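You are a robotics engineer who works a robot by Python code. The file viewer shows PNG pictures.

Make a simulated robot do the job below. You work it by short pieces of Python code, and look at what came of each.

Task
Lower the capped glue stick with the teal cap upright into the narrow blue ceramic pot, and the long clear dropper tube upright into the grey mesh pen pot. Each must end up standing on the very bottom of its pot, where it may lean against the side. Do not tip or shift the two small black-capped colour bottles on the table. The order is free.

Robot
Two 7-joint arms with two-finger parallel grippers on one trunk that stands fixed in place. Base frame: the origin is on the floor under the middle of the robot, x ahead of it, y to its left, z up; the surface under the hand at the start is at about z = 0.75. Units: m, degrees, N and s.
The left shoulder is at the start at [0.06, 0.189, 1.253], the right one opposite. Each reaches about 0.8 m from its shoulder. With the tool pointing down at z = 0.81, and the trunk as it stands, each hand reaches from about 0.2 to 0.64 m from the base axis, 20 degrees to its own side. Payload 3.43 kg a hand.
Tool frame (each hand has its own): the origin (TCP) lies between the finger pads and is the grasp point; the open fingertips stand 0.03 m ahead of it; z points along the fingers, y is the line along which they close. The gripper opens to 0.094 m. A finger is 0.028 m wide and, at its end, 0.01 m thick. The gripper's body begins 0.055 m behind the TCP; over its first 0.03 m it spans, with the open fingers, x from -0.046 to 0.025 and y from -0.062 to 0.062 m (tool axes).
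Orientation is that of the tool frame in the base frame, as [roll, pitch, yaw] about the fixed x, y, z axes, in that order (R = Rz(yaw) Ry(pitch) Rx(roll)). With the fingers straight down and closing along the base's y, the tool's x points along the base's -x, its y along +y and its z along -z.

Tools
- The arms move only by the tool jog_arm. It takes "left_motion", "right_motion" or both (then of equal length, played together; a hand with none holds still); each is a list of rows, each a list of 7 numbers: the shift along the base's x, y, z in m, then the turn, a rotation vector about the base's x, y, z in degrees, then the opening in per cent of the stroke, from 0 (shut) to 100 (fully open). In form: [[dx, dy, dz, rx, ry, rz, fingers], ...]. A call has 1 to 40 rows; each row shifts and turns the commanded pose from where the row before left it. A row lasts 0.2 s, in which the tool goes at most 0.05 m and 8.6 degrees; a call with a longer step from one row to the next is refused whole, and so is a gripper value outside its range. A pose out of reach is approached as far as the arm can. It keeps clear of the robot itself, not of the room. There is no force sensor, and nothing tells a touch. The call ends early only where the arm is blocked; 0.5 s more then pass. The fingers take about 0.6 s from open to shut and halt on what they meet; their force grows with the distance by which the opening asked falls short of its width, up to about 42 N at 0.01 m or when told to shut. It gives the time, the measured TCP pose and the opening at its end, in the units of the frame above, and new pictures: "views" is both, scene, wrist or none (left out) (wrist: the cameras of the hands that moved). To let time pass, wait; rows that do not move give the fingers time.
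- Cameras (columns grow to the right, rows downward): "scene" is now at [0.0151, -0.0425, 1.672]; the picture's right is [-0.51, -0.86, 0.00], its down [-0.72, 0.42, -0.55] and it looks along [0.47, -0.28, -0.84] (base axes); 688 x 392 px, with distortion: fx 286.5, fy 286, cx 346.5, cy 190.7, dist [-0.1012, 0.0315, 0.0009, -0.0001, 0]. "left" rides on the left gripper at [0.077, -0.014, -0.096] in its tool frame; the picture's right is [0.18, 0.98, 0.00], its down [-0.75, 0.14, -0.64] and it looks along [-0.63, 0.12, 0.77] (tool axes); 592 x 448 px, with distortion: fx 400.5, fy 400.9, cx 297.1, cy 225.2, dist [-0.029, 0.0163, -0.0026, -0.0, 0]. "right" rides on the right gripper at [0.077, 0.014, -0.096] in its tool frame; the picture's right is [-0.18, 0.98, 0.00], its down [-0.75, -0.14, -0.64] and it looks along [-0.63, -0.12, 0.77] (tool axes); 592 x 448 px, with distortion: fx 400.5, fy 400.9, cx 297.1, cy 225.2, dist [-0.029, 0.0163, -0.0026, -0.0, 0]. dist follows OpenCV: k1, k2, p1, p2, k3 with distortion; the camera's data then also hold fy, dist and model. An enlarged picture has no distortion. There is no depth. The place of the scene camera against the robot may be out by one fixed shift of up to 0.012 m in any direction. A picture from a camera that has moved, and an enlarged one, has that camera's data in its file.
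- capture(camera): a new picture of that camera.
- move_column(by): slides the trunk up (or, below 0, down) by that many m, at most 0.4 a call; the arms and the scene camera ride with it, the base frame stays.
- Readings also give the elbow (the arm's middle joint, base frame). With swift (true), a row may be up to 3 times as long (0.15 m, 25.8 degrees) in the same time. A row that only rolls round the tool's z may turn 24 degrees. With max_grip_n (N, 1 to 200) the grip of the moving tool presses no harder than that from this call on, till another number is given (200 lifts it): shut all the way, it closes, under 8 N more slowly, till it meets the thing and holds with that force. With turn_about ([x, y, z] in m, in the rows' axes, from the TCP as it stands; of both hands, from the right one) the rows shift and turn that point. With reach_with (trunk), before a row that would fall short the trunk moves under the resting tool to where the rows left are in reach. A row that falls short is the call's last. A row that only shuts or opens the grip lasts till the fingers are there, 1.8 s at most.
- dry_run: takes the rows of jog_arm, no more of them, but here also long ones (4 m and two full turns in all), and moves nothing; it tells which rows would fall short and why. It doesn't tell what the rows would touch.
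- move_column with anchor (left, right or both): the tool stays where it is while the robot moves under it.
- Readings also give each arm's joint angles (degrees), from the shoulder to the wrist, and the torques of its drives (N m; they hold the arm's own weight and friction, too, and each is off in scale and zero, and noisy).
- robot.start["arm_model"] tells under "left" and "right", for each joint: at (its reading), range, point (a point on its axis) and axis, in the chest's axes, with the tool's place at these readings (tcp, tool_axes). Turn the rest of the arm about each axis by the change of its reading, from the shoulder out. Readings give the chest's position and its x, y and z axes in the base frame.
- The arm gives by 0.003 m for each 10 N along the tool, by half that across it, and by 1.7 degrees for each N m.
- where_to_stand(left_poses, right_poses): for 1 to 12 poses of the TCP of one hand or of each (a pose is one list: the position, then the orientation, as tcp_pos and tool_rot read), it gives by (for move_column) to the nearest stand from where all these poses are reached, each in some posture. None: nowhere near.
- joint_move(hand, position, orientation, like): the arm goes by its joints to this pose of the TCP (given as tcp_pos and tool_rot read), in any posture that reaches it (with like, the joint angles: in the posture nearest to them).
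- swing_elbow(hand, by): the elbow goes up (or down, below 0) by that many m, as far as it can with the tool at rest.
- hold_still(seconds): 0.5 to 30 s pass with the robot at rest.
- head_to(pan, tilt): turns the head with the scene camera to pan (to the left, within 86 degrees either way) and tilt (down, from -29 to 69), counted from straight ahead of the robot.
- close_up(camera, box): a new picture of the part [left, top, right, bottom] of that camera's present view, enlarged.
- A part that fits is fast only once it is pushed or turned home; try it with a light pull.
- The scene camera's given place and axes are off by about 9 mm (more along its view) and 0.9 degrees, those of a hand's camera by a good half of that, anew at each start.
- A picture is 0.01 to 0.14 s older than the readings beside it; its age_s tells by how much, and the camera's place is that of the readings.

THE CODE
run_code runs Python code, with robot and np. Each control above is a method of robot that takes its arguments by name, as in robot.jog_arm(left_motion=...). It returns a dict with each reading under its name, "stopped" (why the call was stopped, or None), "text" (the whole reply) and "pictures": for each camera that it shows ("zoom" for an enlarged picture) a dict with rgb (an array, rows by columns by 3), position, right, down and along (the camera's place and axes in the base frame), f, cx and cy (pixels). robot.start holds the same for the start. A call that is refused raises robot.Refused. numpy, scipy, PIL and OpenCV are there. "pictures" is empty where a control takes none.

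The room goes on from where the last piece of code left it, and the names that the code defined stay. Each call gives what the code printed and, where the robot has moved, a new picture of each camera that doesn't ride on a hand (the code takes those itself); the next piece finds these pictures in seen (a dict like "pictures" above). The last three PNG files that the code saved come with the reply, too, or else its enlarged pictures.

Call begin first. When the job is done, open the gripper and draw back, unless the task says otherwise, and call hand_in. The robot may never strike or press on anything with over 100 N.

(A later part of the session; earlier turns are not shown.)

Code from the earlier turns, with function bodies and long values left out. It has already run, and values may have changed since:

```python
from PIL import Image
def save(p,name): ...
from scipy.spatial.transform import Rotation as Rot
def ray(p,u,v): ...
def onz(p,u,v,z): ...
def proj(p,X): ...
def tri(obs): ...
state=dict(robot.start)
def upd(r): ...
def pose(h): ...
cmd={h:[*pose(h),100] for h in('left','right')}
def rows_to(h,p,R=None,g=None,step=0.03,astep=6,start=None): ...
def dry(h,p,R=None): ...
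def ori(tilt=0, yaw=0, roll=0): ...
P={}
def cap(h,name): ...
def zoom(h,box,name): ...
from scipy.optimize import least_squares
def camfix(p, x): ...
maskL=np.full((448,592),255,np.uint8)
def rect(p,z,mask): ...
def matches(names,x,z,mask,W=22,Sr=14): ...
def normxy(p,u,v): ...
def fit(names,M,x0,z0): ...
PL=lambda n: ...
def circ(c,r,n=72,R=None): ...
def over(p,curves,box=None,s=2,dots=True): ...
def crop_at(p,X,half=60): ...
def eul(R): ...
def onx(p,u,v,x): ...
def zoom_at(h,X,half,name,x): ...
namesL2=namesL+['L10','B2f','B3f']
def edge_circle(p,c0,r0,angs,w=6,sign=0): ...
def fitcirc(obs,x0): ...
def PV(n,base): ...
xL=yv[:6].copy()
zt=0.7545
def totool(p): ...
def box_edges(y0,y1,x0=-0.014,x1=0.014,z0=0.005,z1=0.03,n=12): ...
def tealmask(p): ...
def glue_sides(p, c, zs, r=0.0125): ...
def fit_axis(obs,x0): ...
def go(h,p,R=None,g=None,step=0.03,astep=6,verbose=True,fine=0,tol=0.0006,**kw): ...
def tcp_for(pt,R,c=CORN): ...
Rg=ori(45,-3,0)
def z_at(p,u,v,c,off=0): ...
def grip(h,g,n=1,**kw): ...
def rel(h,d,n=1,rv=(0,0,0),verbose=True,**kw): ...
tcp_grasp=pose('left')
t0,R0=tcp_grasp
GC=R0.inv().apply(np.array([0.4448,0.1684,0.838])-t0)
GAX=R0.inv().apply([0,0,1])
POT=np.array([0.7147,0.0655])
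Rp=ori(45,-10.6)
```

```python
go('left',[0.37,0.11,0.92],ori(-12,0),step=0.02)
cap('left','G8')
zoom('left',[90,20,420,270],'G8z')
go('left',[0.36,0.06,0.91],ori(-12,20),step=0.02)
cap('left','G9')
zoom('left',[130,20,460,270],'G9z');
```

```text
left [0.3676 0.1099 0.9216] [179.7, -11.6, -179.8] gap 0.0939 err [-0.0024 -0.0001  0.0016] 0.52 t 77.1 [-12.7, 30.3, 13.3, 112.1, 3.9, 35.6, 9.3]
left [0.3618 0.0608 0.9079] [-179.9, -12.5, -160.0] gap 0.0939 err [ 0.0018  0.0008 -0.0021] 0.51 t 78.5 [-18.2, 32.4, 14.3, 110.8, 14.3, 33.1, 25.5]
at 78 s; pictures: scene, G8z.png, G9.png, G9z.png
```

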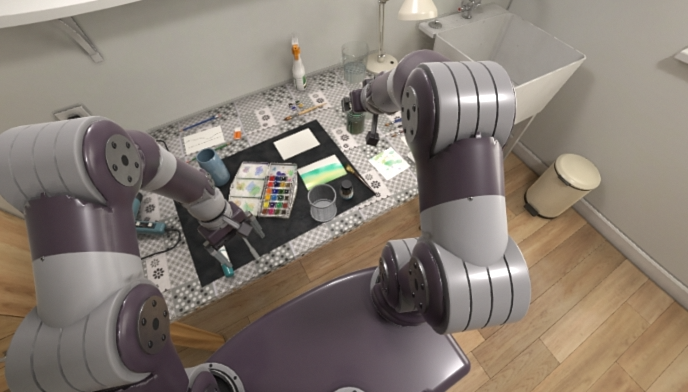

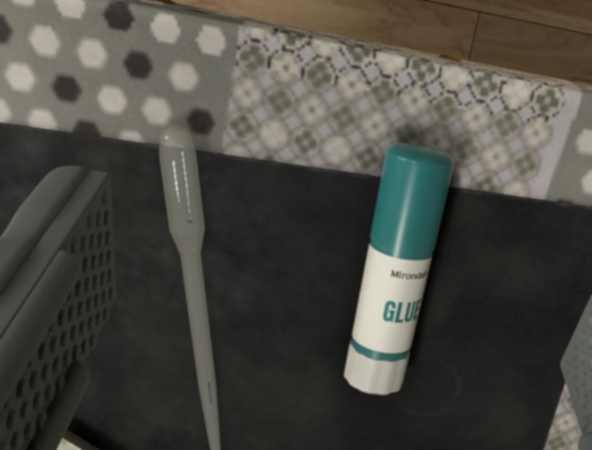

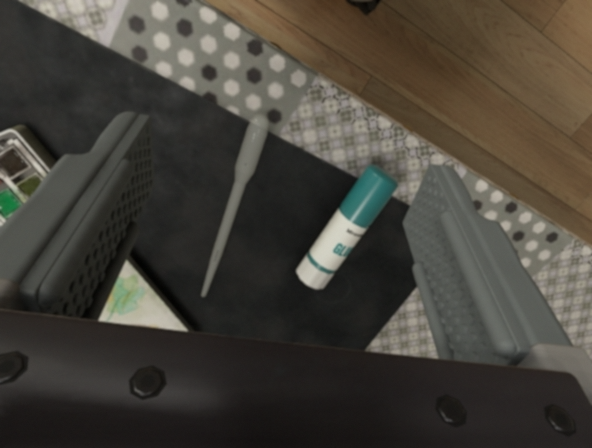

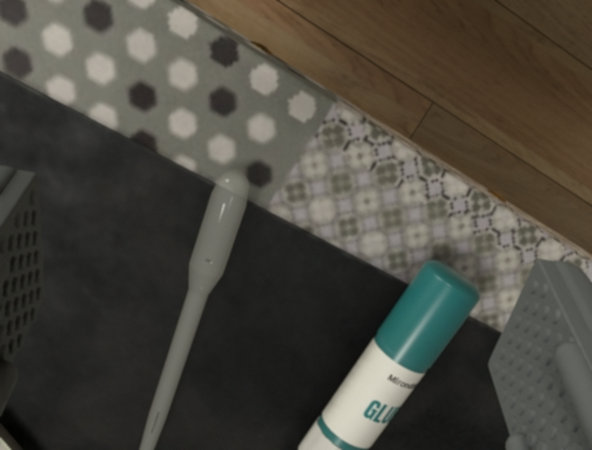

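```python
namesL3=namesL2+['G7','G8','G9']
M=matches(namesL3,xL,zt,maskL,Sr=10)
y3=fit(namesL3,M,xL,zt)
print((y3[7:].reshape(-1,6)*np.array([57.3]*3+[1000]*3))[-3:])
def PV3(n,base): i=namesL3.index(base); return camfix(P[n],y3[:6]+y3[7+6*i:13+6*i])
q8=PV3('G8z','G8'); q9=PV3('G9z','G9'); q9f=PV3('G9','G9')
zc=0.7555+0.0125
for nm,uv in dict(capL=(385,152),capR=(453,165),midL=(369,245),midR=(433,256),baseL=(344,372),baseR=(402,383)).items(): print(nm,onz(q8,*uv,zc))
for nm,uv in dict(capL=(425,263),capR=(480,297),midL=(374,339),midR=(425,372)).items(): print(nm,onz(q9,*uv,zc))
print('dropper bulb end',tri([(q8,175,127),(q9,235,168)]),'neck',tri([(q8,190,250),(q9,199,291)]))
print('tip',onz(q9f,203,297,0.758), 'bulb w',onz(q8,163,170,0.762),onz(q8,198,168,0.762))
print('table edge',onz(q8,300,28,0.754),onz(q8,550,78,0.754))
```

```text
N 1195 med 0.00010491677883635368 x [-0.0108 -0.1018  0.12  ] [ 0.0041 -0.0017  0.0009  0.754 ] sd [0.0305 0.0424 0.0623] [0.0003 0.0005 0.0007 0.001 ]
[[ 0.0003 -0.0246  0.0225  0.2658 -0.0052  0.175 ]
 [ 0.0087 -0.0073 -0.0055  0.208   0.0048  1.0112]
 [-0.0007  0.0073 -0.0002  0.0438  0.0676 -0.1157]]
capL [0.363  0.1249 0.768 ]
capR [0.3633 0.1503 0.768 ]
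midL [0.3984 0.1253 0.768 ]
midR [0.3987 0.1507 0.768 ]
baseL [0.4549 0.1247 0.768 ]
baseR [0.4563 0.15   0.768 ]
capL [0.3618 0.1246 0.768 ]
capR [0.3626 0.1507 0.768 ]
midL [0.3972 0.125  0.768 ]
midR [0.3995 0.1508 0.768 ]
dropper bulb end (array([0.369 , 0.0482, 0.7561]), [np.float64(0.0005327084755119921), np.float64(0.0005327084755118954)]) neck (array([0.4139, 0.0574, 0.7631]), [np.float64(0.0005314626866718974), np.float64(0.0005314626866720848)])
tip [0.5198 0.0756 0.758 ] bulb w [0.3845 0.0457 0.762 ] [0.3816 0.0583 0.762 ]
table edge [0.329  0.0889 0.754 ] [0.3294 0.1809 0.754 ]
at 78 s; pictures: none, as the robot has not moved
```

```python
xL=y3[:6].copy(); zt=0.754
def drypath(h,wps,maxrows=40):
    st=[*pose(h),cmd[h][2]]; rows=[]; idx=[]
    for p,R in wps:
        r,st=rows_to(h,p,R,None,0.15,20,start=st); rows+=r; idx.append(len(rows))
    print(idx,robot.dry_run(**{h+'_motion':[[float(x) for x in r] for r in rows]})['text'])
Rk=ori(10,0); Tk=np.array([0.381,0.1377,0.789])
GB=Rk.inv().apply(np.array([0.456,0.1377,0.768])-Tk)  # base centre of the stick in the tool frame
print(GB)
ST=np.array([0.48,0.16])
for psi in(-45,-60,45):
    ya=psi+180 if psi<0 else psi-180
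    R1=ori(10,ya); R2=ori(80,psi,180); Rm=ori(35,psi,180)
    drypath('left',[(Tk+[0,0,0.08],Rk),(Tk,Rk),([0.46,0.16,0.86],Rk),([0.46,0.16,0.86],R1),([0.46,0.16,0.87],Rm),(tcp_for([*ST,0.78],R2,GB),R2),(tcp_for([*ST,0.755],R2,GB),R2)])
```

```text
[-0.0702  0.      0.0337]
[2, 3, 4, 11, 14, 17, 18] left hand would fall short: row 16, 17, 18 (row 16: joint 3, 6 at its end (1 is at the shoulder); short by 0.002 m and 4.0 degrees; another posture of the arm reaches the last pose; with reach_with the robot looks for a place from which the rows are in reach)
[2, 3, 4, 10, 13, 16, 17] left hand would fall short: row 15, 16, 17 (row 15: joint 6 at its end (1 is at the shoulder); short by 0.005 m and 9.0 degrees; another posture of the arm reaches the last pose; with reach_with the robot looks for a place from which the rows are in reach)
[2, 3, 4, 11, 14, 17, 18] left hand would fall short: row 16, 17, 18 (row 16: joint 6 at its end (1 is at the shoulder); short by 0.004 m and 7.0 degrees; another posture of the arm reaches the last pose; with reach_with the robot looks for a place from which the rows are in reach)
at 78 s; pictures: scene
```

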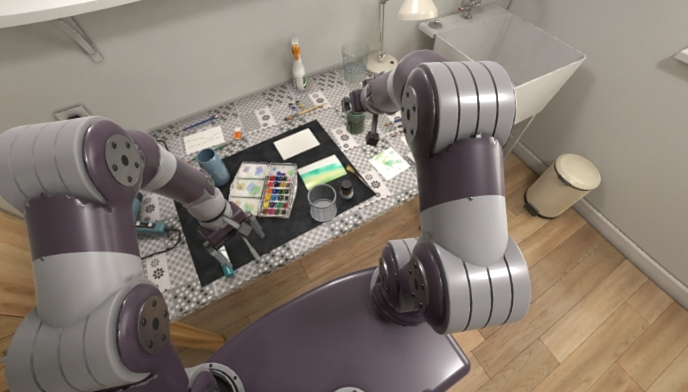

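```python
AM=robot.start['arm_model']
def fk(h,qd,chest=None):
    m=AM[h]; Rr=np.eye(3); t=np.zeros(3); pts=[]
    for i in range(7):
        a=np.array(m['axis'][i]); a=a/np.linalg.norm(a); p=np.array(m['point'][i]); pts.append(Rr@p+t)
        Q=Rot.from_rotvec(a*np.radians(qd[i]-m['at'][i])).as_matrix()
        t=t+Rr@(p-Q@p); Rr=Rr@Q
    c=np.array(state['chest position']) if chest is None else np.array(chest)
    return Rr@np.array(m['tcp'])+t+c, Rot.from_matrix(Rr@np.array(m['tool_axes']).T), np.array(pts)+c
def ik(h,p,R,q0,chest=None):
    rg=np.array(AM[h]['range']); q0=np.clip(np.array(q0,float),rg[:,0]+.5,rg[:,1]-.5)
    def f(q):
        a,B,_=fk(h,q,chest); return np.r_[(a-p)*1000,(B*R.inv()).as_rotvec(degrees=True)*2,(q-q0)*0.003]
    s=least_squares(f,q0,bounds=(rg[:,0],rg[:,1])); return s.x,np.linalg.norm(s.fun[:6])
print(fk('left',state['left_joint angles'])[0],pose('left')[0],state['chest position'])
for psi in(-20,-30,-45,20,30):
    R2=ori(80,psi,180)
    for s in(1,-1):
        q,e=ik('left',tcp_for([*ST,0.755],R2,GB),R2,[0,20,60,90,0,-60,s*150])
        if e<1: print(psi,s,q.round(0),fk('left',q)[2][[3,5]])
for psi,ro in((-30,150),(-45,150),(-30,-150),(30,-150),(30,150)):
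    R2=ori(80,psi,180)
    drypath('left',[(Tk+[0,0,0.08],Rk),(Tk,Rk),([0.46,0.16,0.87],Rk),([0.46,0.16,0.87],ori(10,-4,ro)),([0.47,0.16,0.87],ori(65,-4,ro)),(tcp_for([*ST,0.79],R2,GB),R2),(tcp_for([*ST,0.755],R2,GB),R2)])
```

```text
[0.3604 0.0618 0.9096] [0.3618 0.0608 0.9079] [0.0016, 0.0007, 1.1277]
-20 1 [ 12.  50.  64.  81. -32. -93. 172.] [[0.3059 0.2442 1.1361]
 [0.2706 0.2362 0.8657]]
-30 1 [ 20.  50.  62.  79. -49. -87. 172.] [[0.3009 0.2767 1.1381]
 [0.287  0.2714 0.8657]]
-45 1 [ 26.  66.  32.  91. -70. -83. 172.] [[0.3268 0.3201 1.1384]
 [0.3224 0.3176 0.8657]]
-45 -1 [  26.   42.   82.   48.  -73.  -77. -172.] [[0.2564 0.2857 1.1284]
 [0.3224 0.3176 0.8657]]
20 -1 [ -27.   50.   63.   78.   46.  -88. -172.] [[0.2861 0.0756 1.1379]
 [0.2706 0.0838 0.8657]]
30 1 [-32.  36.  94.  41.  64. -76. 172.] [[0.2225 0.0882 1.1277]
 [0.287  0.0486 0.8657]]
30 -1 [ -32.   57.   49.   83.   61.  -84. -172.] [[0.2938 0.0439 1.1383]
 [0.287  0.0486 0.8657]]
[2, 3, 4, 12, 15, 18, 19] left hand would fall short: row 18, 19 (row 18: joint 3, 7 at its end (1 is at the shoulder); short by 0.003 m and 8.0 degrees; another posture of the arm reaches the last pose; with reach_with the robot looks for a place from which the rows are in reach)
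[2, 3, 4, 12, 15, 18, 19] every row is in reach
[2, 3, 4, 12, 15, 17, 18] every row is in reach
[2, 3, 4, 12, 15, 18, 19] every row is in reach
[2, 3, 4, 12, 15, 18, 19] every row is in reach
at 78 s; pictures: scene
```

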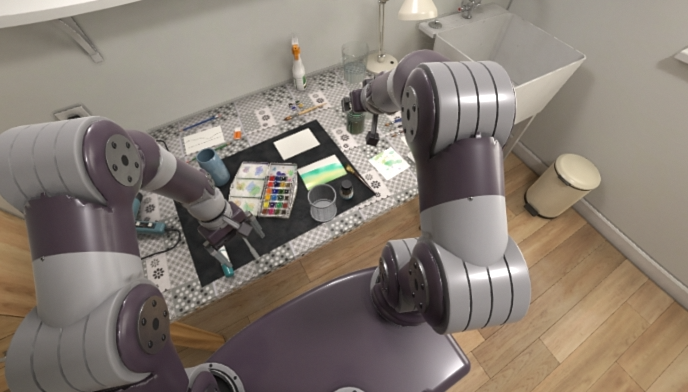

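```python
for cz in(1.127,1.03,0.98):
  for st in([0.48,0.16],[0.52,0.165]):
    for psi in(-30,-45):
        R2=ori(80,psi,180)
        for s in(1,-1):
            q,e=ik('left',tcp_for([*st,0.755],R2,GB),R2,[20,20,50,100,-50,-60,s*140],[0.0016,0,cz])
            if e<1 and abs(q[6])<171: print(cz,st,psi,s,q.round(0),fk('left',q,[0,0,cz])[2][[3,5]].ravel())
  q,e=ik('left',Tk,Rk,[0,20,50,100,0,0,0],[0.0016,0,cz]); print('pick',q.round(0),e)
```

```text
1.127 [0.48, 0.16] -30 1 [ 20.  54.  55.  84. -49. -88. 170.] [0.3092 0.2803 1.1373 0.2854 0.2714 0.8657]
pick [-10.  31.  48.  98.  13.  -8.  -3.] 0.0006903846262312372
1.03 [0.52, 0.165] -45 -1 [  24.   36.   53.   81.  -71.  -77. -171.] [0.2884 0.2909 1.1268 0.3608 0.3226 0.8657]
pick [-10.   6.  54. 101. -12.   9.  21.] 0.001216911413006453
0.98 [0.52, 0.165] -45 -1 [  24.   26.   52.   88.  -72.  -75. -167.] [0.2708 0.2831 1.1201 0.3608 0.3226 0.8657]
pick [-10.   3.  44. 109.  -7.  15.  17.] 0.0005588740983535951
at 78 s; pictures: none, as the robot has not moved
```

```python
for cz in(1.127,1.05):
  for st,zb in(([0.47,-0.02],0.755),([0.48,0.12],0.755),([0.42,-0.19],0.81)):
    for psi in(-60,-75,-90):
        R2=ori(80,psi,180)
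        for s in(-1,):
            q,e=ik('left',tcp_for([*st,zb],R2,GB),R2,[0,30,40,80,-80,-70,s*140],[0.0016,0,cz])
            print(cz,st,psi,s,q.round(0),round(e,1),fk('left',q,[0,0,cz])[2][[3,5]].ravel())
r=zoom('scene',[200,150,370,290],'b')
for nm,uv in dict().items(): pass
print('palette corners',onz(q9f,20,126,0.765),onz(PL('G7'),20,114,0.765),onz(PL('G7'),229,237,0.76))
```

```text
1.127 [0.47, -0.02] -60 -1 [  -3.   43.   80.   47.  -59.  -75. -172.] 0.0 [0.2794 0.1772 1.1272 0.357  0.173  0.8657]
1.127 [0.47, -0.02] -75 -1 [   1.   59.   48.   64.  -78.  -78. -171.] 0.0 [0.3352 0.194  1.1278 0.4107 0.1953 0.8657]
1.127 [0.47, -0.02] -90 -1 [   2.   68.   37.   56.  -95.  -81. -161.] 0.0 [0.3487 0.1989 1.1108 0.4684 0.2029 0.8657]
1.127 [0.48, 0.12] -60 -1 [  22.   54.   59.   60.  -83.  -79. -172.] 0.0 [0.3003 0.2865 1.1289 0.367  0.313  0.8657]
1.127 [0.48, 0.12] -75 -1 [  22.   65.   41.   59.  -99.  -82. -165.] 0.0 [0.3241 0.2965 1.1178 0.4207 0.3353 0.8657]
1.127 [0.48, 0.12] -90 -1 [  20.   75.   29.   49. -112.  -90. -156.] 0.0 [0.338  0.2916 1.0939 0.4784 0.3429 0.8657]
1.127 [0.42, -0.19] -60 -1 [ -37.   26.   92.   44.  -26.  -63. -172.] 0.0 [0.2125 0.0733 1.1667 0.307  0.003  0.9207]
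1.127 [0.42, -0.19] -75 -1 [ -28.   44.   56.   70.  -48.  -73. -172.] 0.0 [0.2872 0.0648 1.1804 0.3607 0.0253 0.9207]
1.127 [0.42, -0.19] -90 -1 [ -23.   53.   45.   65.  -70.  -74. -163.] 0.0 [0.314  0.0779 1.1686 0.4184 0.0329 0.9207]
1.05 [0.47, -0.02] -60 -1 [  -3.   27.   74.   70.  -59.  -75. -172.] 0.0 [0.2794 0.1772 1.1272 0.357  0.173  0.8657]
1.05 [0.47, -0.02] -75 -1 [   1.   43.   51.   75.  -78.  -77. -168.] 0.0 [0.3213 0.1937 1.1234 0.4107 0.1953 0.8657]
1.05 [0.47, -0.02] -90 -1 [   2.   52.   42.   66.  -95.  -81. -159.] 0.0 [0.3388 0.1985 1.1057 0.4684 0.2029 0.8657]
1.05 [0.48, 0.12] -60 -1 [  22.   40.   54.   78.  -84.  -79. -171.] 0.0 [0.2974 0.2853 1.128  0.367  0.313  0.8657]
1.05 [0.48, 0.12] -75 -1 [  22.   49.   44.   69. -100.  -83. -162.] 0.0 [0.3136 0.2923 1.1128 0.4207 0.3353 0.8657]
1.05 [0.48, 0.12] -90 -1 [  20.   59.   35.   59. -112.  -90. -154.] 0.0 [0.332  0.2895 1.0896 0.4784 0.3429 0.8657]
1.05 [0.42, -0.19] -60 -1 [ -37.   13.   79.   70.  -26.  -63. -172.] 0.0 [0.2125 0.0732 1.1668 0.307  0.003  0.9207]
1.05 [0.42, -0.19] -75 -1 [ -28.   30.   52.   83.  -50.  -70. -169.] 0.0 [0.2707 0.0737 1.1736 0.3607 0.0253 0.9207]
1.05 [0.42, -0.19] -90 -1 [ -23.   38.   46.   74.  -72.  -72. -159.] 0.0 [0.296  0.0858 1.1586 0.4184 0.0329 0.9207]
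palette corners [ 0.4478 -0.0786  0.765 ] [ 0.4503 -0.0798  0.765 ] [0.5581 0.0871 0.76  ]
at 78 s; pictures: b.png
```

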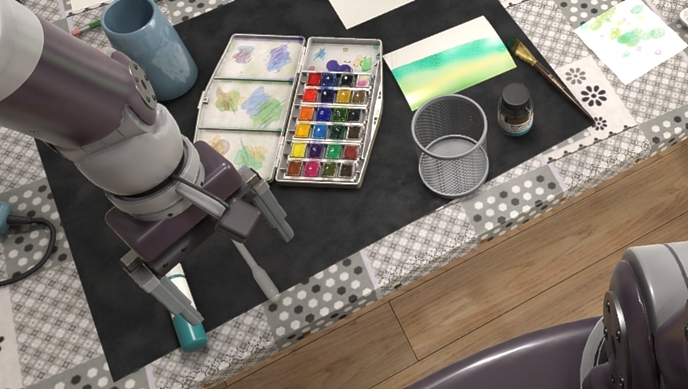

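```python
ST=np.array([0.46,0.14]); R2=ori(80,-85,180)
go('left',Tk+[0,0,0.05],Rk,g=52,step=0.02)
def drypath(h,wps,step=0.1,astep=10):
    st=[*pose(h),cmd[h][2]]; rows=[]; idx=[]
    for p,R in wps:
        r,st=rows_to(h,p,R,None,step,astep,start=st); rows+=r; idx.append(len(rows))
    print(idx,robot.dry_run(**{h+'_motion':[[float(x) for x in r] for r in rows]})['text'])
drypath('left',[(Tk,Rk),([0.46,0.15,0.88],Rk),([0.47,0.15,0.88],ori(45,-5,0)),([0.47,0.15,0.88],ori(55,-20,100)),(tcp_for([*ST,0.80],R2,GB),R2),(tcp_for([*ST,0.755],R2,GB),R2)])
go('left',Tk+[0,0,0.025],Rk,step=0.01)
cap('left','G10')
def stick(c0,c1,r=0.0125):
    c0=np.array(c0);c1=np.array(c1); d=(c1-c0)/np.linalg.norm(c1-c0); R=Rot.align_vectors([d],[[0,0,1]])[0]
    return [circ(c0,r,24,R),circ(c1,r,24,R),np.linspace(c0,c1,20)]
Image.fromarray(over(PL('G10'),stick([0.363,0.1377,0.768],[0.456,0.1377,0.768]),None,2)).save('m.png')
```

```text
left [0.3813 0.137  0.8399] [-179.9, 10.2, 179.9] gap 0.0488 err [ 0.0003 -0.0007  0.0009] 0.25 t 80.3 [-10.2, 11.6, 61.0, 94.5, -32.1, 3.2, 42.1]
[1, 3, 7, 19, 32, 33] left hand would fall short: row 7, 8, 9, 10, 11, 12, 13, 14, 15, 16, 17, 18, 19, 20, 21, 22, 23, 24, 25, 26, 27, 28, 29, 30, 31, 32, 33 (row 7: joint 3, 5 at its end (1 is at the shoulder); short by 0.003 m and 9.0 degrees; another posture of the arm reaches the last pose; with reach_with the robot looks for a place from which the rows are in reach)
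left [0.3802 0.1376 0.813 ] [180.0, 10.1, 179.9] gap 0.0488 err [-0.0008 -0.0001 -0.001 ] 0.14 t 81.2 [-10.1, 11.6, 70.1, 85.7, -33.9, 3.1, 43.8]
at 81 s; pictures: scene, G10.png, m.png
```

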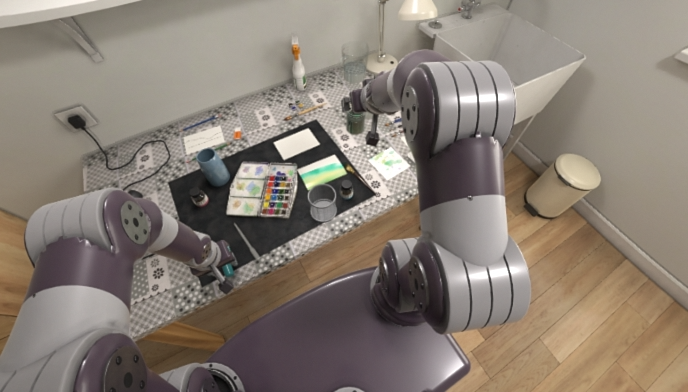

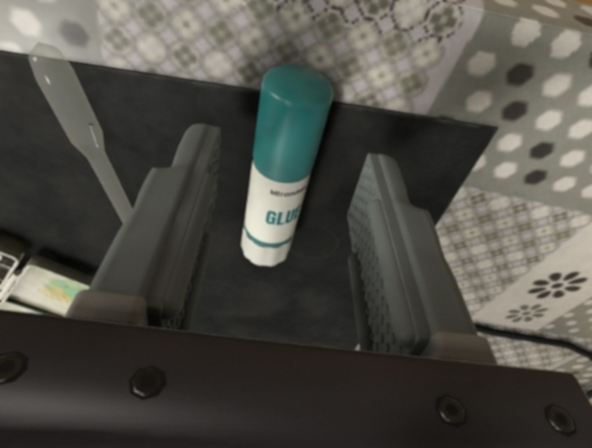

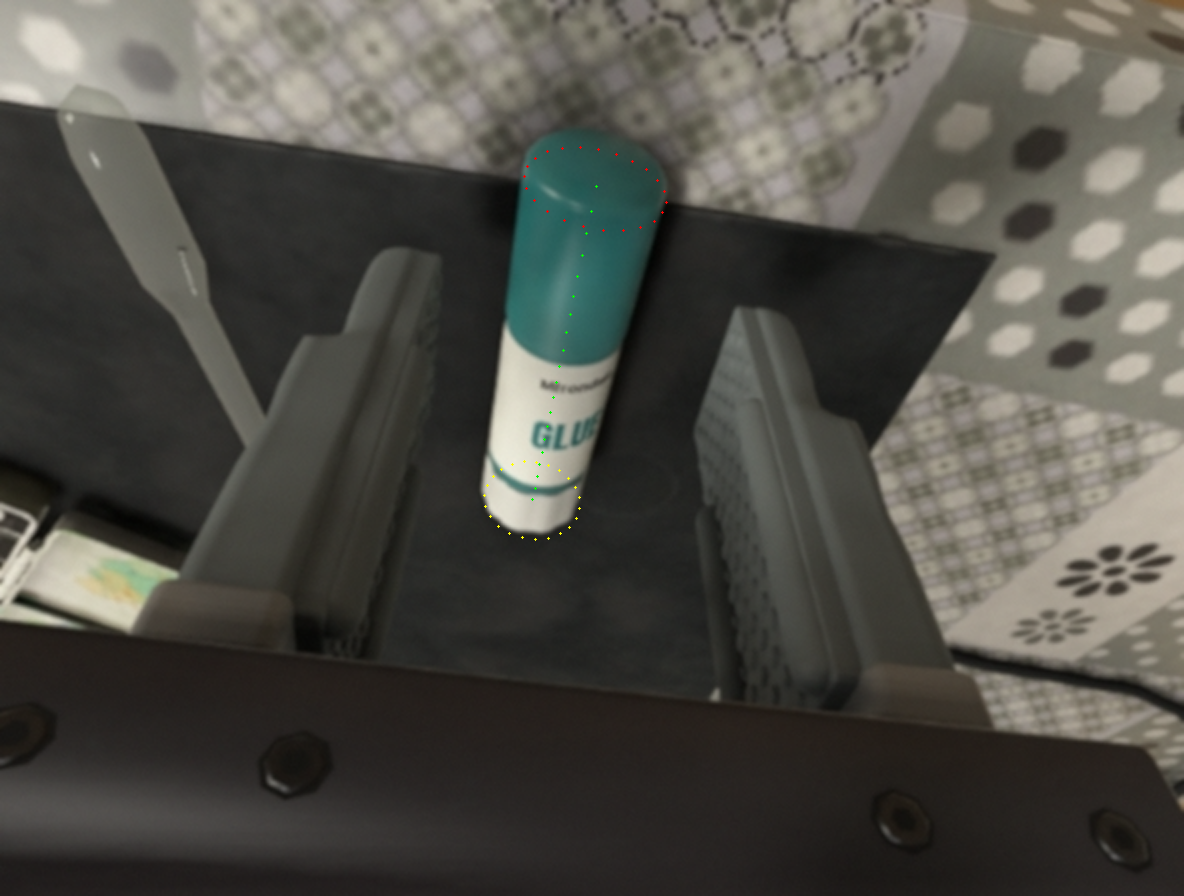

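```python
for W in([0.47,0.15,0.88],[0.46,0.189,0.88]):
    az=np.degrees(np.arctan2(W[1]-0.189,W[0]-0.0595))
    drypath('left',[(Tk,Rk),(W,ori(10,az)),(W,ori(55,az,0)),(W,ori(60,-25,100)),(tcp_for([*ST,0.80],R2,GB),R2),(tcp_for([*ST,0.755],R2,GB),R2)])
```

```text
[1, 3, 8, 20, 32, 33] every row is in reach
[1, 3, 8, 20, 32, 33] every row is in reach
at 81 s; pictures: scene
```

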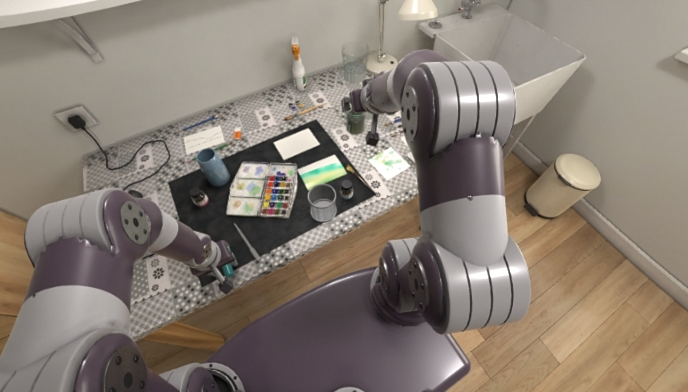

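```python
go('left',[0.382,0.1377,0.7885],Rk,step=0.006)
grip('left',35,max_grip_n=20); grip('left',0,2,max_grip_n=20)
tcp_grasp=pose('left'); print(tcp_grasp[0],state['left_tool_rot'])
zoom('left',[170,60,420,249],'a')
rel('left',[0,0,0.006],2)
zoom('left',[170,60,420,249],'b')
upd(robot.hold_still(seconds=8)); print(state['left_finger_gap'])
zoom('left',[170,60,420,249],'c')
Image.fromarray(np.hstack([P[n]['rgb'] for n in 'abc'])).save('m.png')
```

```text
left [0.3822 0.1381 0.7894] [179.9, 10.0, 180.0] gap 0.0488 err [0.0002 0.0004 0.0009] 0.10 t 82.8 [-10.0, 14.0, 75.3, 78.2, -34.8, 3.0, 44.6]
gap 0.0331 None 83.8
gap 0.0236 None 84.9
[0.3824 0.1379 0.7897] [179.9, 9.7, -179.9]
left [0.3826, 0.1387, 0.7968] [179.9, 9.8, -179.9] gap 0.0237 [-9.9, 14.1, 73.2, 80.5, -34.3, 3.0, 44.1]
0.0237
at 94 s; pictures: scene, b.png, c.png, m.png
```

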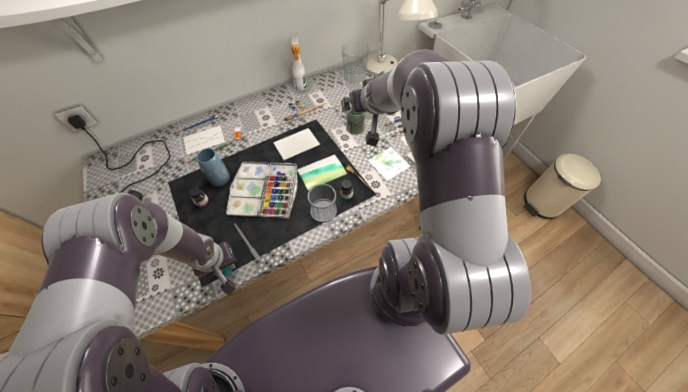

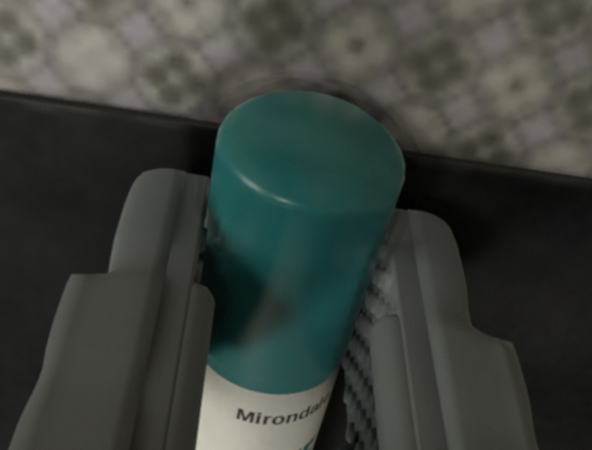

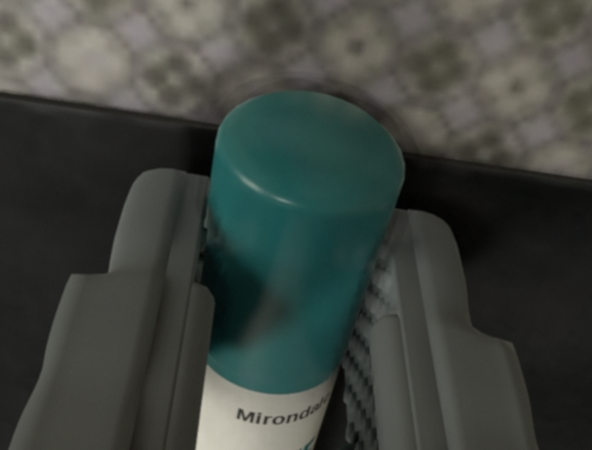

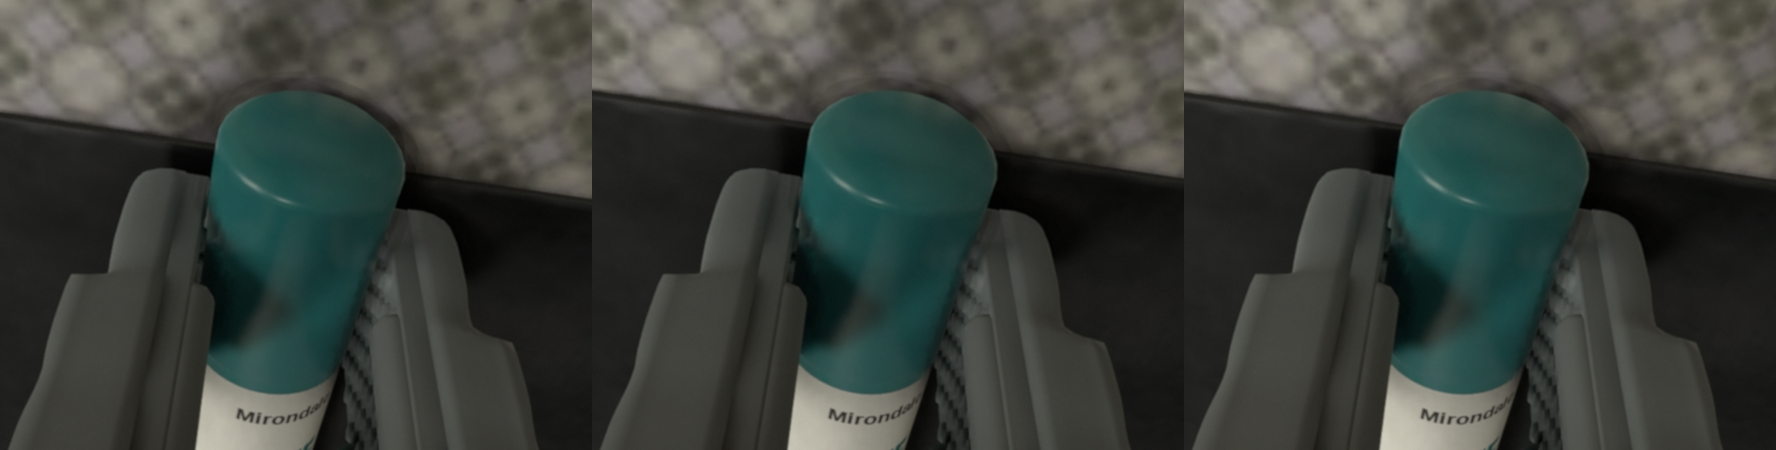

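```python
W=np.array([0.46,0.15,0.88]); az=np.degrees(np.arctan2(W[1]-0.189,W[0]-0.0595))
go('left',[0.42,0.143,0.805],Rk,step=0.008)
zoom('left',[170,60,420,249],'a')
assert state['left_finger_gap']>0.02
go('left',[0.46,0.15,0.84],ori(10,az),step=0.008)
zoom('left',[170,60,420,249],'b')
assert state['left_finger_gap']>0.02
print(dry('left',W,ori(55,az)))
go('left',W,ori(55,az),step=0.008,astep=3)
zoom('left',[170,60,420,249],'c')
Image.fromarray(np.hstack([P[n]['rgb'] for n in 'abc'])).save('m.png')
```

```text
left [0.42   0.1419 0.8026] [179.8, 10.4, -180.0] gap 0.0237 err [ 0.     -0.0011 -0.0024] 0.45 t 95.1 [-8.3, 25.1, 56.4, 85.3, -31.1, 3.3, 39.2]
left [0.4581 0.1504 0.8396] [180.0, 9.9, 174.4] gap 0.0237 err [-0.0019  0.0004 -0.0004] 0.11 t 97.1 [-5.4, 53.9, -5.0, 118.6, 0.9, 2.6, -1.1]
every row is in reach
left [0.4608 0.1508 0.8816] [-179.9, 55.2, 174.4] gap 0.0237 err [0.0008 0.0008 0.0016] 0.24 t 100.9 [-5.2, 43.0, 15.7, 134.8, -0.6, -68.6, -0.1]
at 101 s; pictures: scene, b.png, c.png, m.png
```

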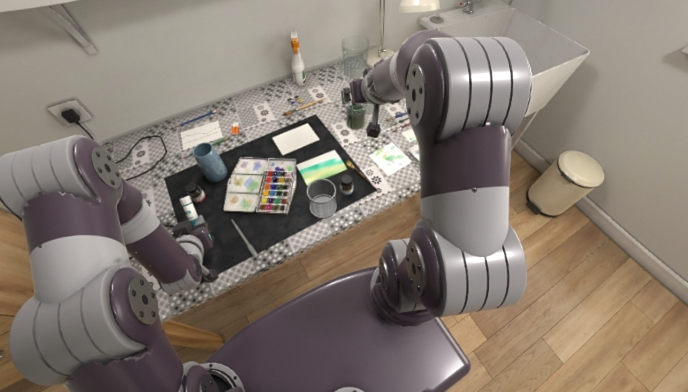

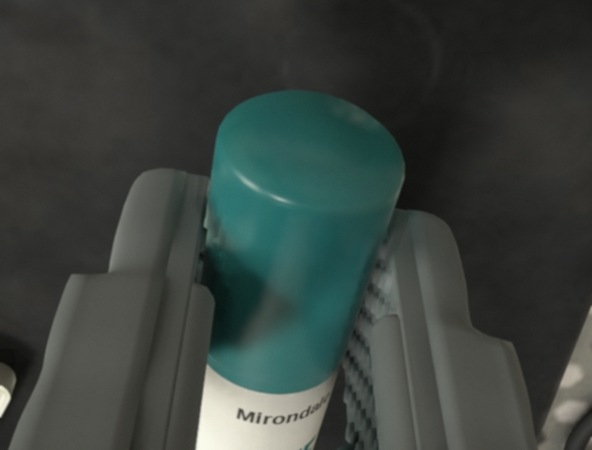

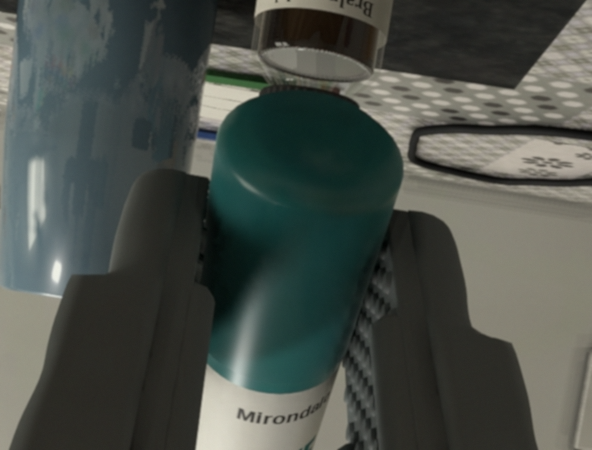

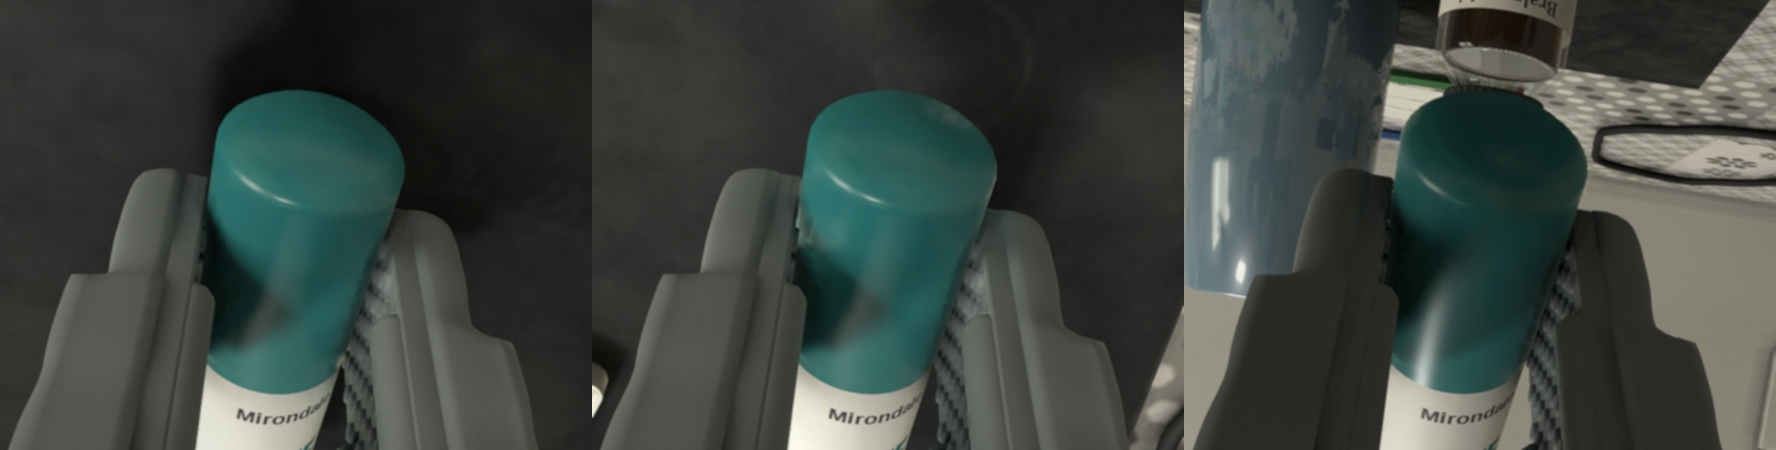

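```python
t0,R0=tcp_grasp
GB=R0.inv().apply(np.array([0.455,0.1379,0.7675])-t0); GAX=R0.inv().apply([-1,0,0]); print(GB,GAX)
drypath('left',[(W,ori(60,-25,100)),(tcp_for([*ST,0.80],R2,GB),R2),(tcp_for([*ST,0.755],R2,GB),R2)],astep=8)
go('left',W,ori(60,-25,100),step=0.008,astep=4)
assert state['left_finger_gap']>0.02
zoom('left',[170,60,420,249],'a')
drypath('left',[(tcp_for([*ST,0.80],R2,GB),R2),(tcp_for([*ST,0.755],R2,GB),R2)],astep=5)
```

```text
[-0.0678 -0.0002  0.0341] [ 0.9857  0.002  -0.1685]
[14, 29, 30] every row is in reach
left [0.4613 0.1512 0.8791] [120.6, -8.6, 59.8] gap 0.0237 err [ 0.0013  0.0012 -0.0009] 0.26 t 106.9 [9.1, 43.0, 21.7, 127.7, -31.0, -70.2, -107.5]
[23, 24] every row is in reach
at 107 s; pictures: scene, a.png
```

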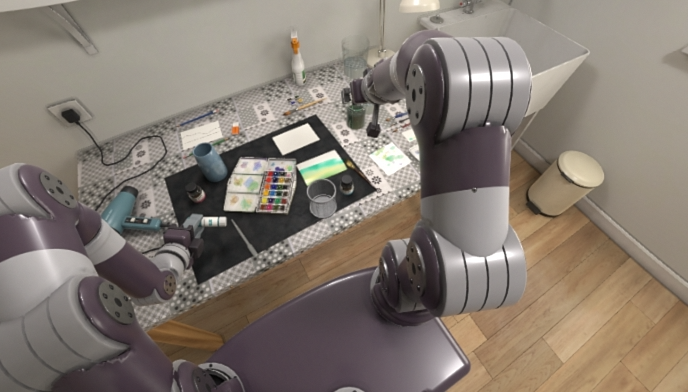

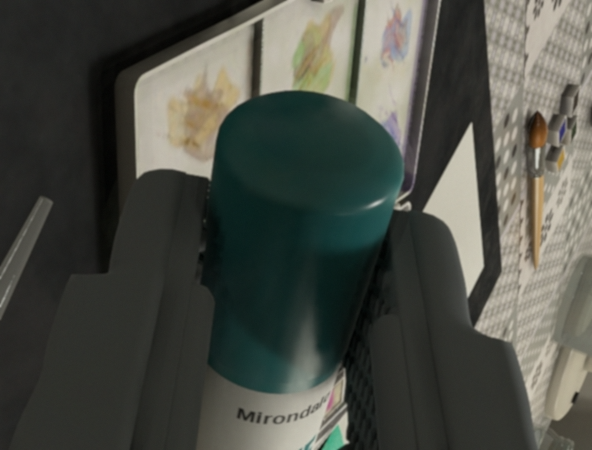

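```python
go('left',tcp_for([*ST,0.80],R2,GB),R2,step=0.008,astep=4)
zoom('left',[170,60,420,249],'a'); cap('left','G11')
print('axis',pose('left')[1].apply(GAX))
zoom('scene',[80,160,280,300],'b');
```

```text
left [0.4585 0.1649 0.8727] [178.6, -80.3, -83.6] gap 0.0237 err [ 0.0006  0.0032 -0.    ] 0.38 t 113.1 [24.9, 64.9, 17.1, 80.9, -111.9, -86.4, -163.8]
axis [0.0021 0.0002 1.    ]
at 113 s; pictures: scene, a.png, G11.png, b.png
```

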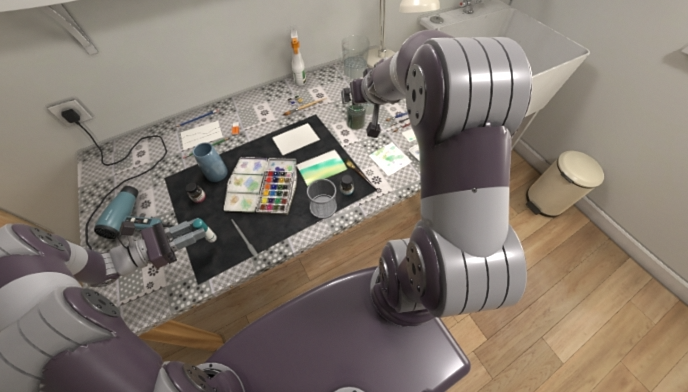

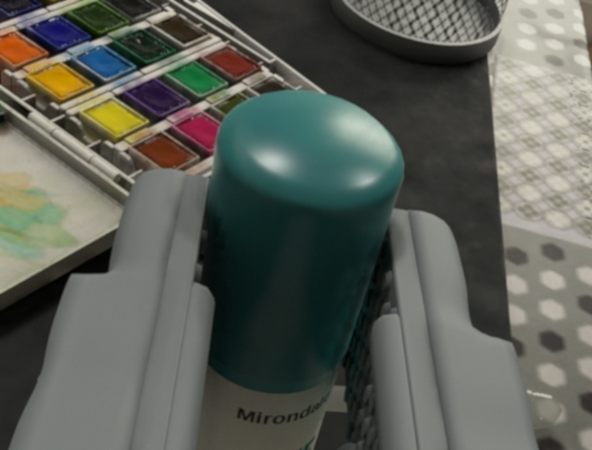

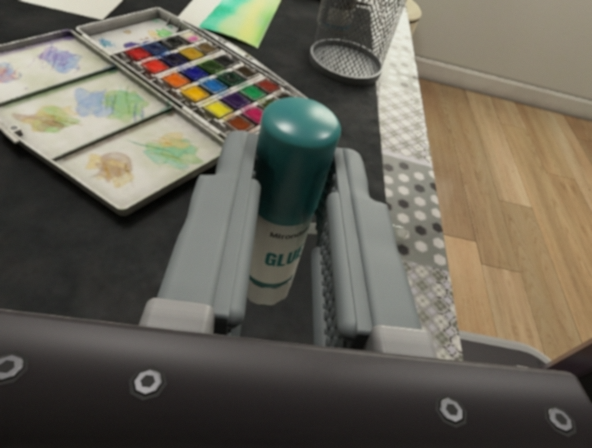

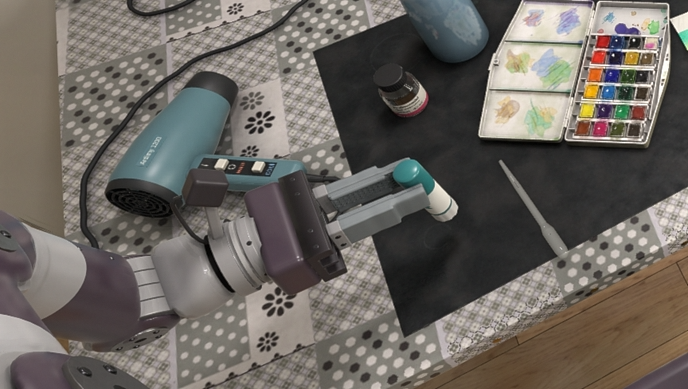

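```python
go('left',tcp_for([*ST,0.760],R2,GB),R2,step=0.006)
t,R=pose('left'); B=t+R.apply(GB); print('base',B,'axis',R.apply(GAX))
cap('left','G12'); zoom('left',[150,80,450,330],'G12z')
Image.fromarray(over(PL('G12z'),stick(B+0.091*R.apply(GAX),B),None,2)).save('m.png')
u,v=proj(cap('scene','S2'),B)[0]; zoom('scene',[u-60,v-45,u+40,v+15],'b');
```

```text
left [0.4571 0.1584 0.8336] [180.0, -80.0, -85.3] gap 0.0237 err [-0.0008 -0.0033  0.0009] 0.30 t 115.0 [24.3, 71.4, 17.4, 75.6, -111.4, -85.3, -165.4]
base [0.4591 0.1367 0.7609] axis [-0.0016 -0.0054  1.    ]
at 115 s; pictures: scene, m.png, S2.png, b.png
```

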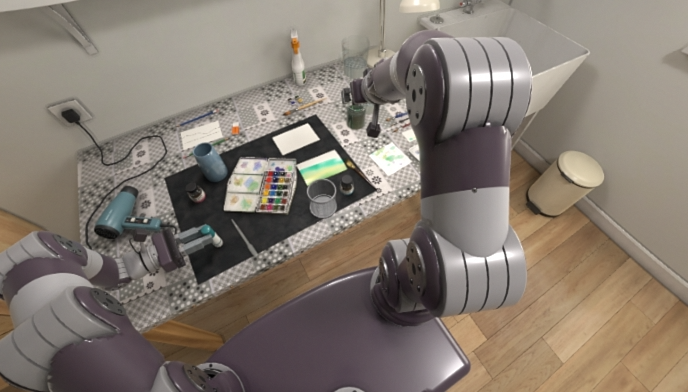

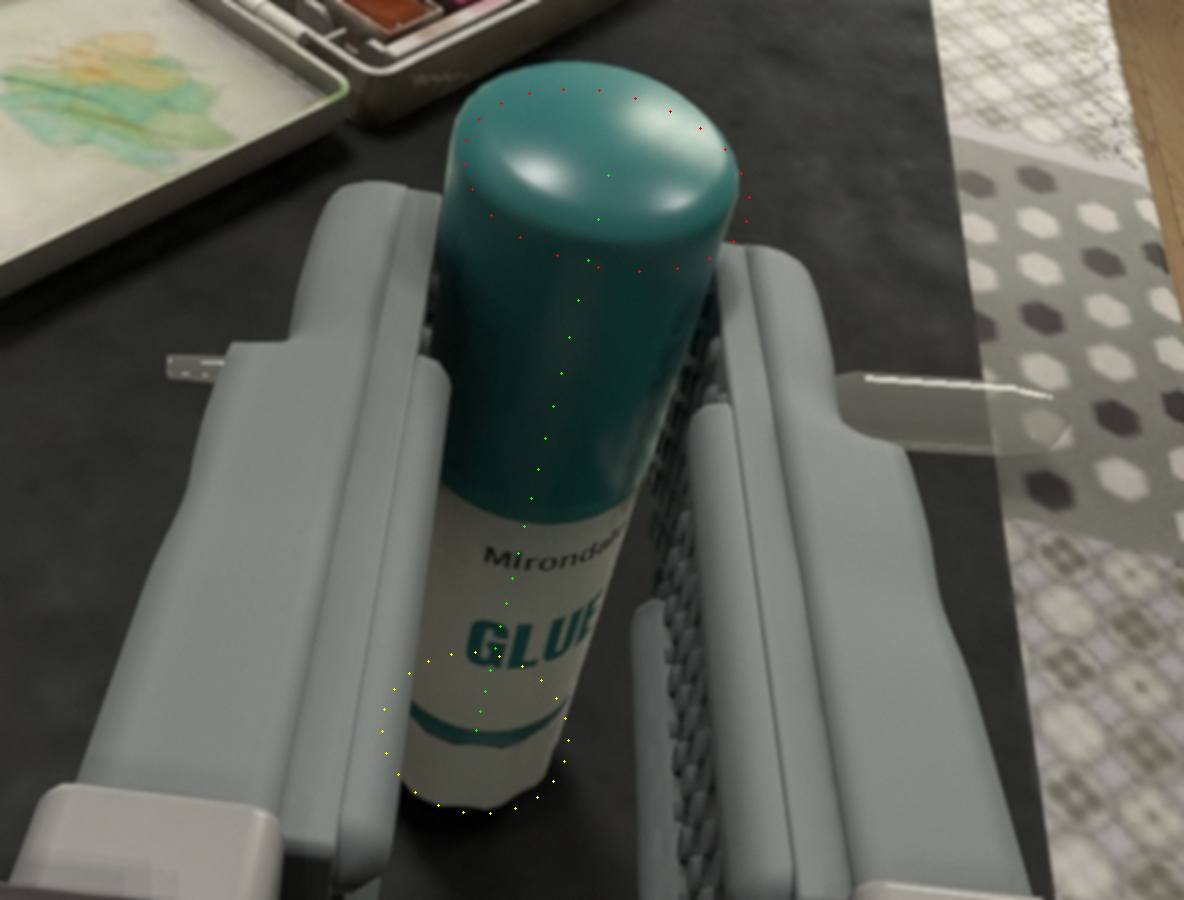

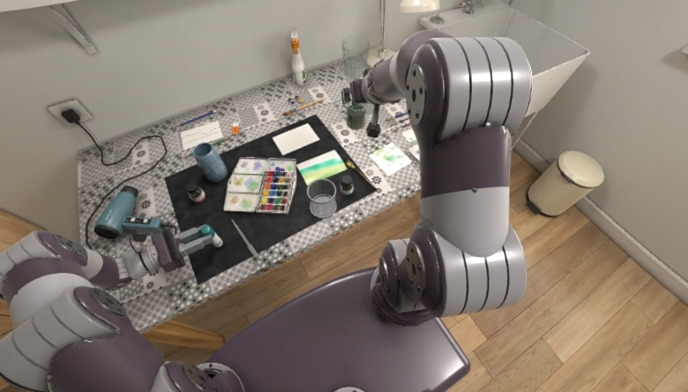

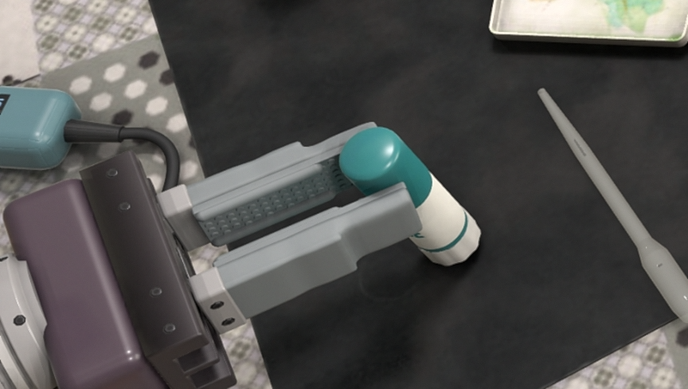

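```python
print(state['left_joint torques'])
for d in(0.003,0.002,0.0015):
    rel('left',[0,0,-d],1,verbose=False); t,R=pose('left'); print(t+R.apply(GB),R.apply(GAX),state['left_joint torques'])
u,v=proj(cap('scene','S2'),B)[0]; zoom('scene',[u-60,v-45,u+40,v+15],'b'); zoom('left',[150,80,450,330],'a');
```

```text
[0.6, -14.46, -7.78, -2.24, 0.42, -1.25, 0.04]
[0.4592 0.1381 0.7568] [-0.0008 -0.0071  1.    ] [0.96, -14.25, -7.3, -2.24, 0.49, -1.28, -0.06]
[0.4594 0.1375 0.7552] [-0.0014 -0.0071  1.    ] [0.84, -14.61, -7.01, -1.84, 0.56, -1.18, -0.02]
[0.4594 0.1375 0.7534] [-0.002  -0.0072  1.    ] [0.91, -13.57, -7.41, -2.28, 0.44, -1.14, -0.04]
at 117 s; pictures: scene, S2.png, b.png, a.png
```

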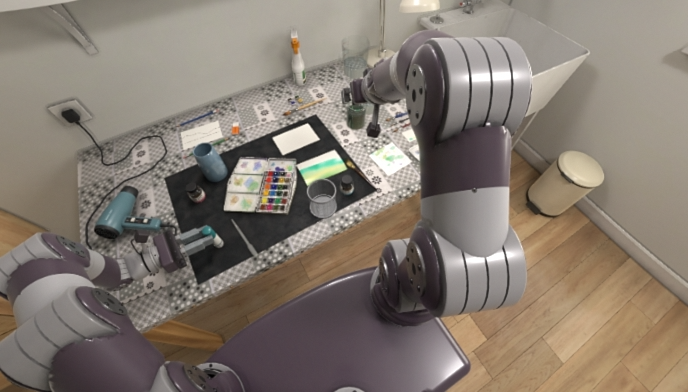

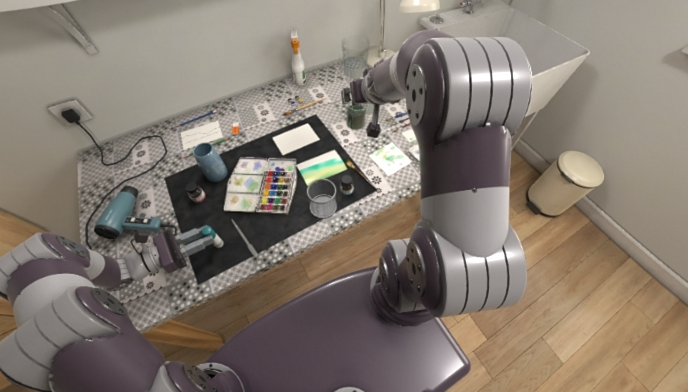

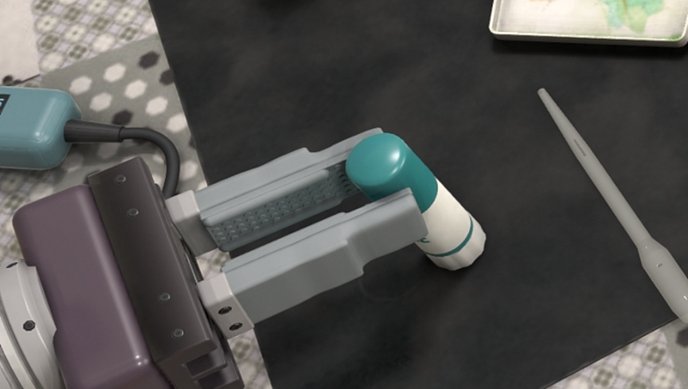

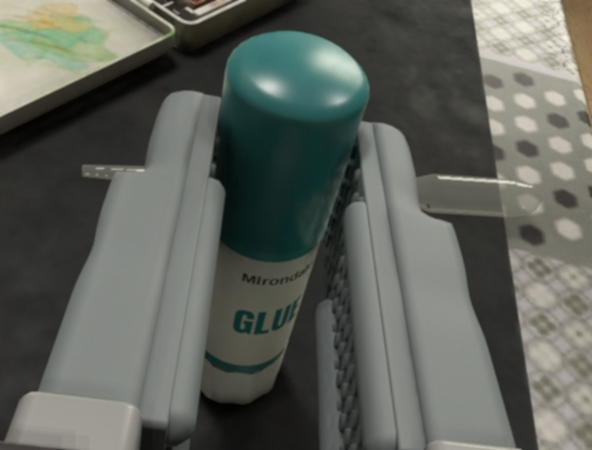

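```python
for d in(0.0012,0.0012):
    rel('left',[0,0,-d],1,verbose=False); t,R=pose('left'); print(t+R.apply(GB),R.apply(GAX),state['left_joint torques'])
zoom('left',[150,80,450,330],'a');
```

```text
[0.4598 0.1375 0.7535] [-0.0047 -0.0004  1.    ] [1.34, -12.3, -6.09, -2.05, 0.01, 0.15, 0.0]
[0.4595 0.1369 0.7537] [-0.0036  0.0014  1.    ] [1.27, -11.13, -5.9, -2.32, -0.11, 0.83, -0.01]
at 118 s; pictures: scene, a.png
```

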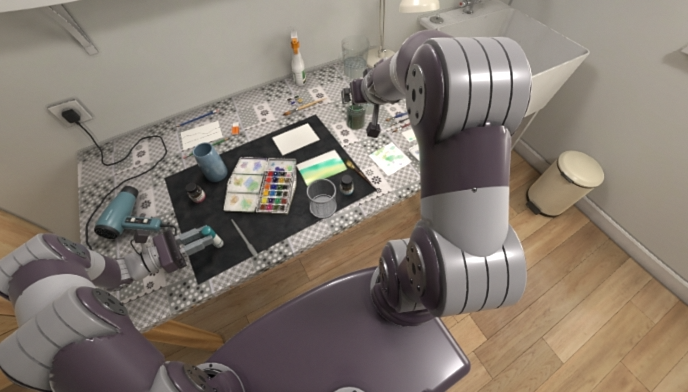

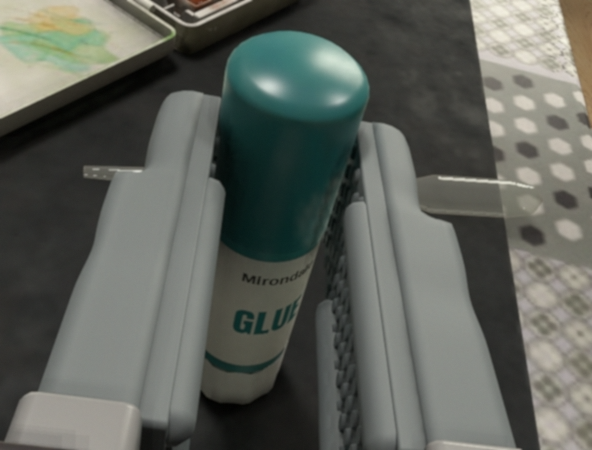

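```python
rel('left',[0,0,0.0017],1,verbose=False); t,R=pose('left'); print(t+R.apply(GB),R.apply(GAX),state['left_joint torques'])
grip('left',32,2); grip('left',60,2)
zoom('left',[150,80,450,330],'a')
t,R=pose('left')
go('left',t+[0,0.02,0.06],R2,step=0.01)
cap('left','G13');
```

```text
[0.4594 0.1368 0.7537] [-0.0038 -0.0003  1.    ] [1.02, -12.57, -5.29, -1.94, 0.09, 0.27, -0.05]
gap 0.0296 None 119.0
gap 0.0568 None 119.8
left [0.4582 0.1797 0.8841] [-179.4, -79.7, -85.3] gap 0.0568 err [ 0.0004 -0.0003 -0.0011] 0.43 t 121.6 [26.9, 66.2, 11.2, 84.6, -113.7, -86.8, -163.5]
at 122 s; pictures: scene, a.png, G13.png
```

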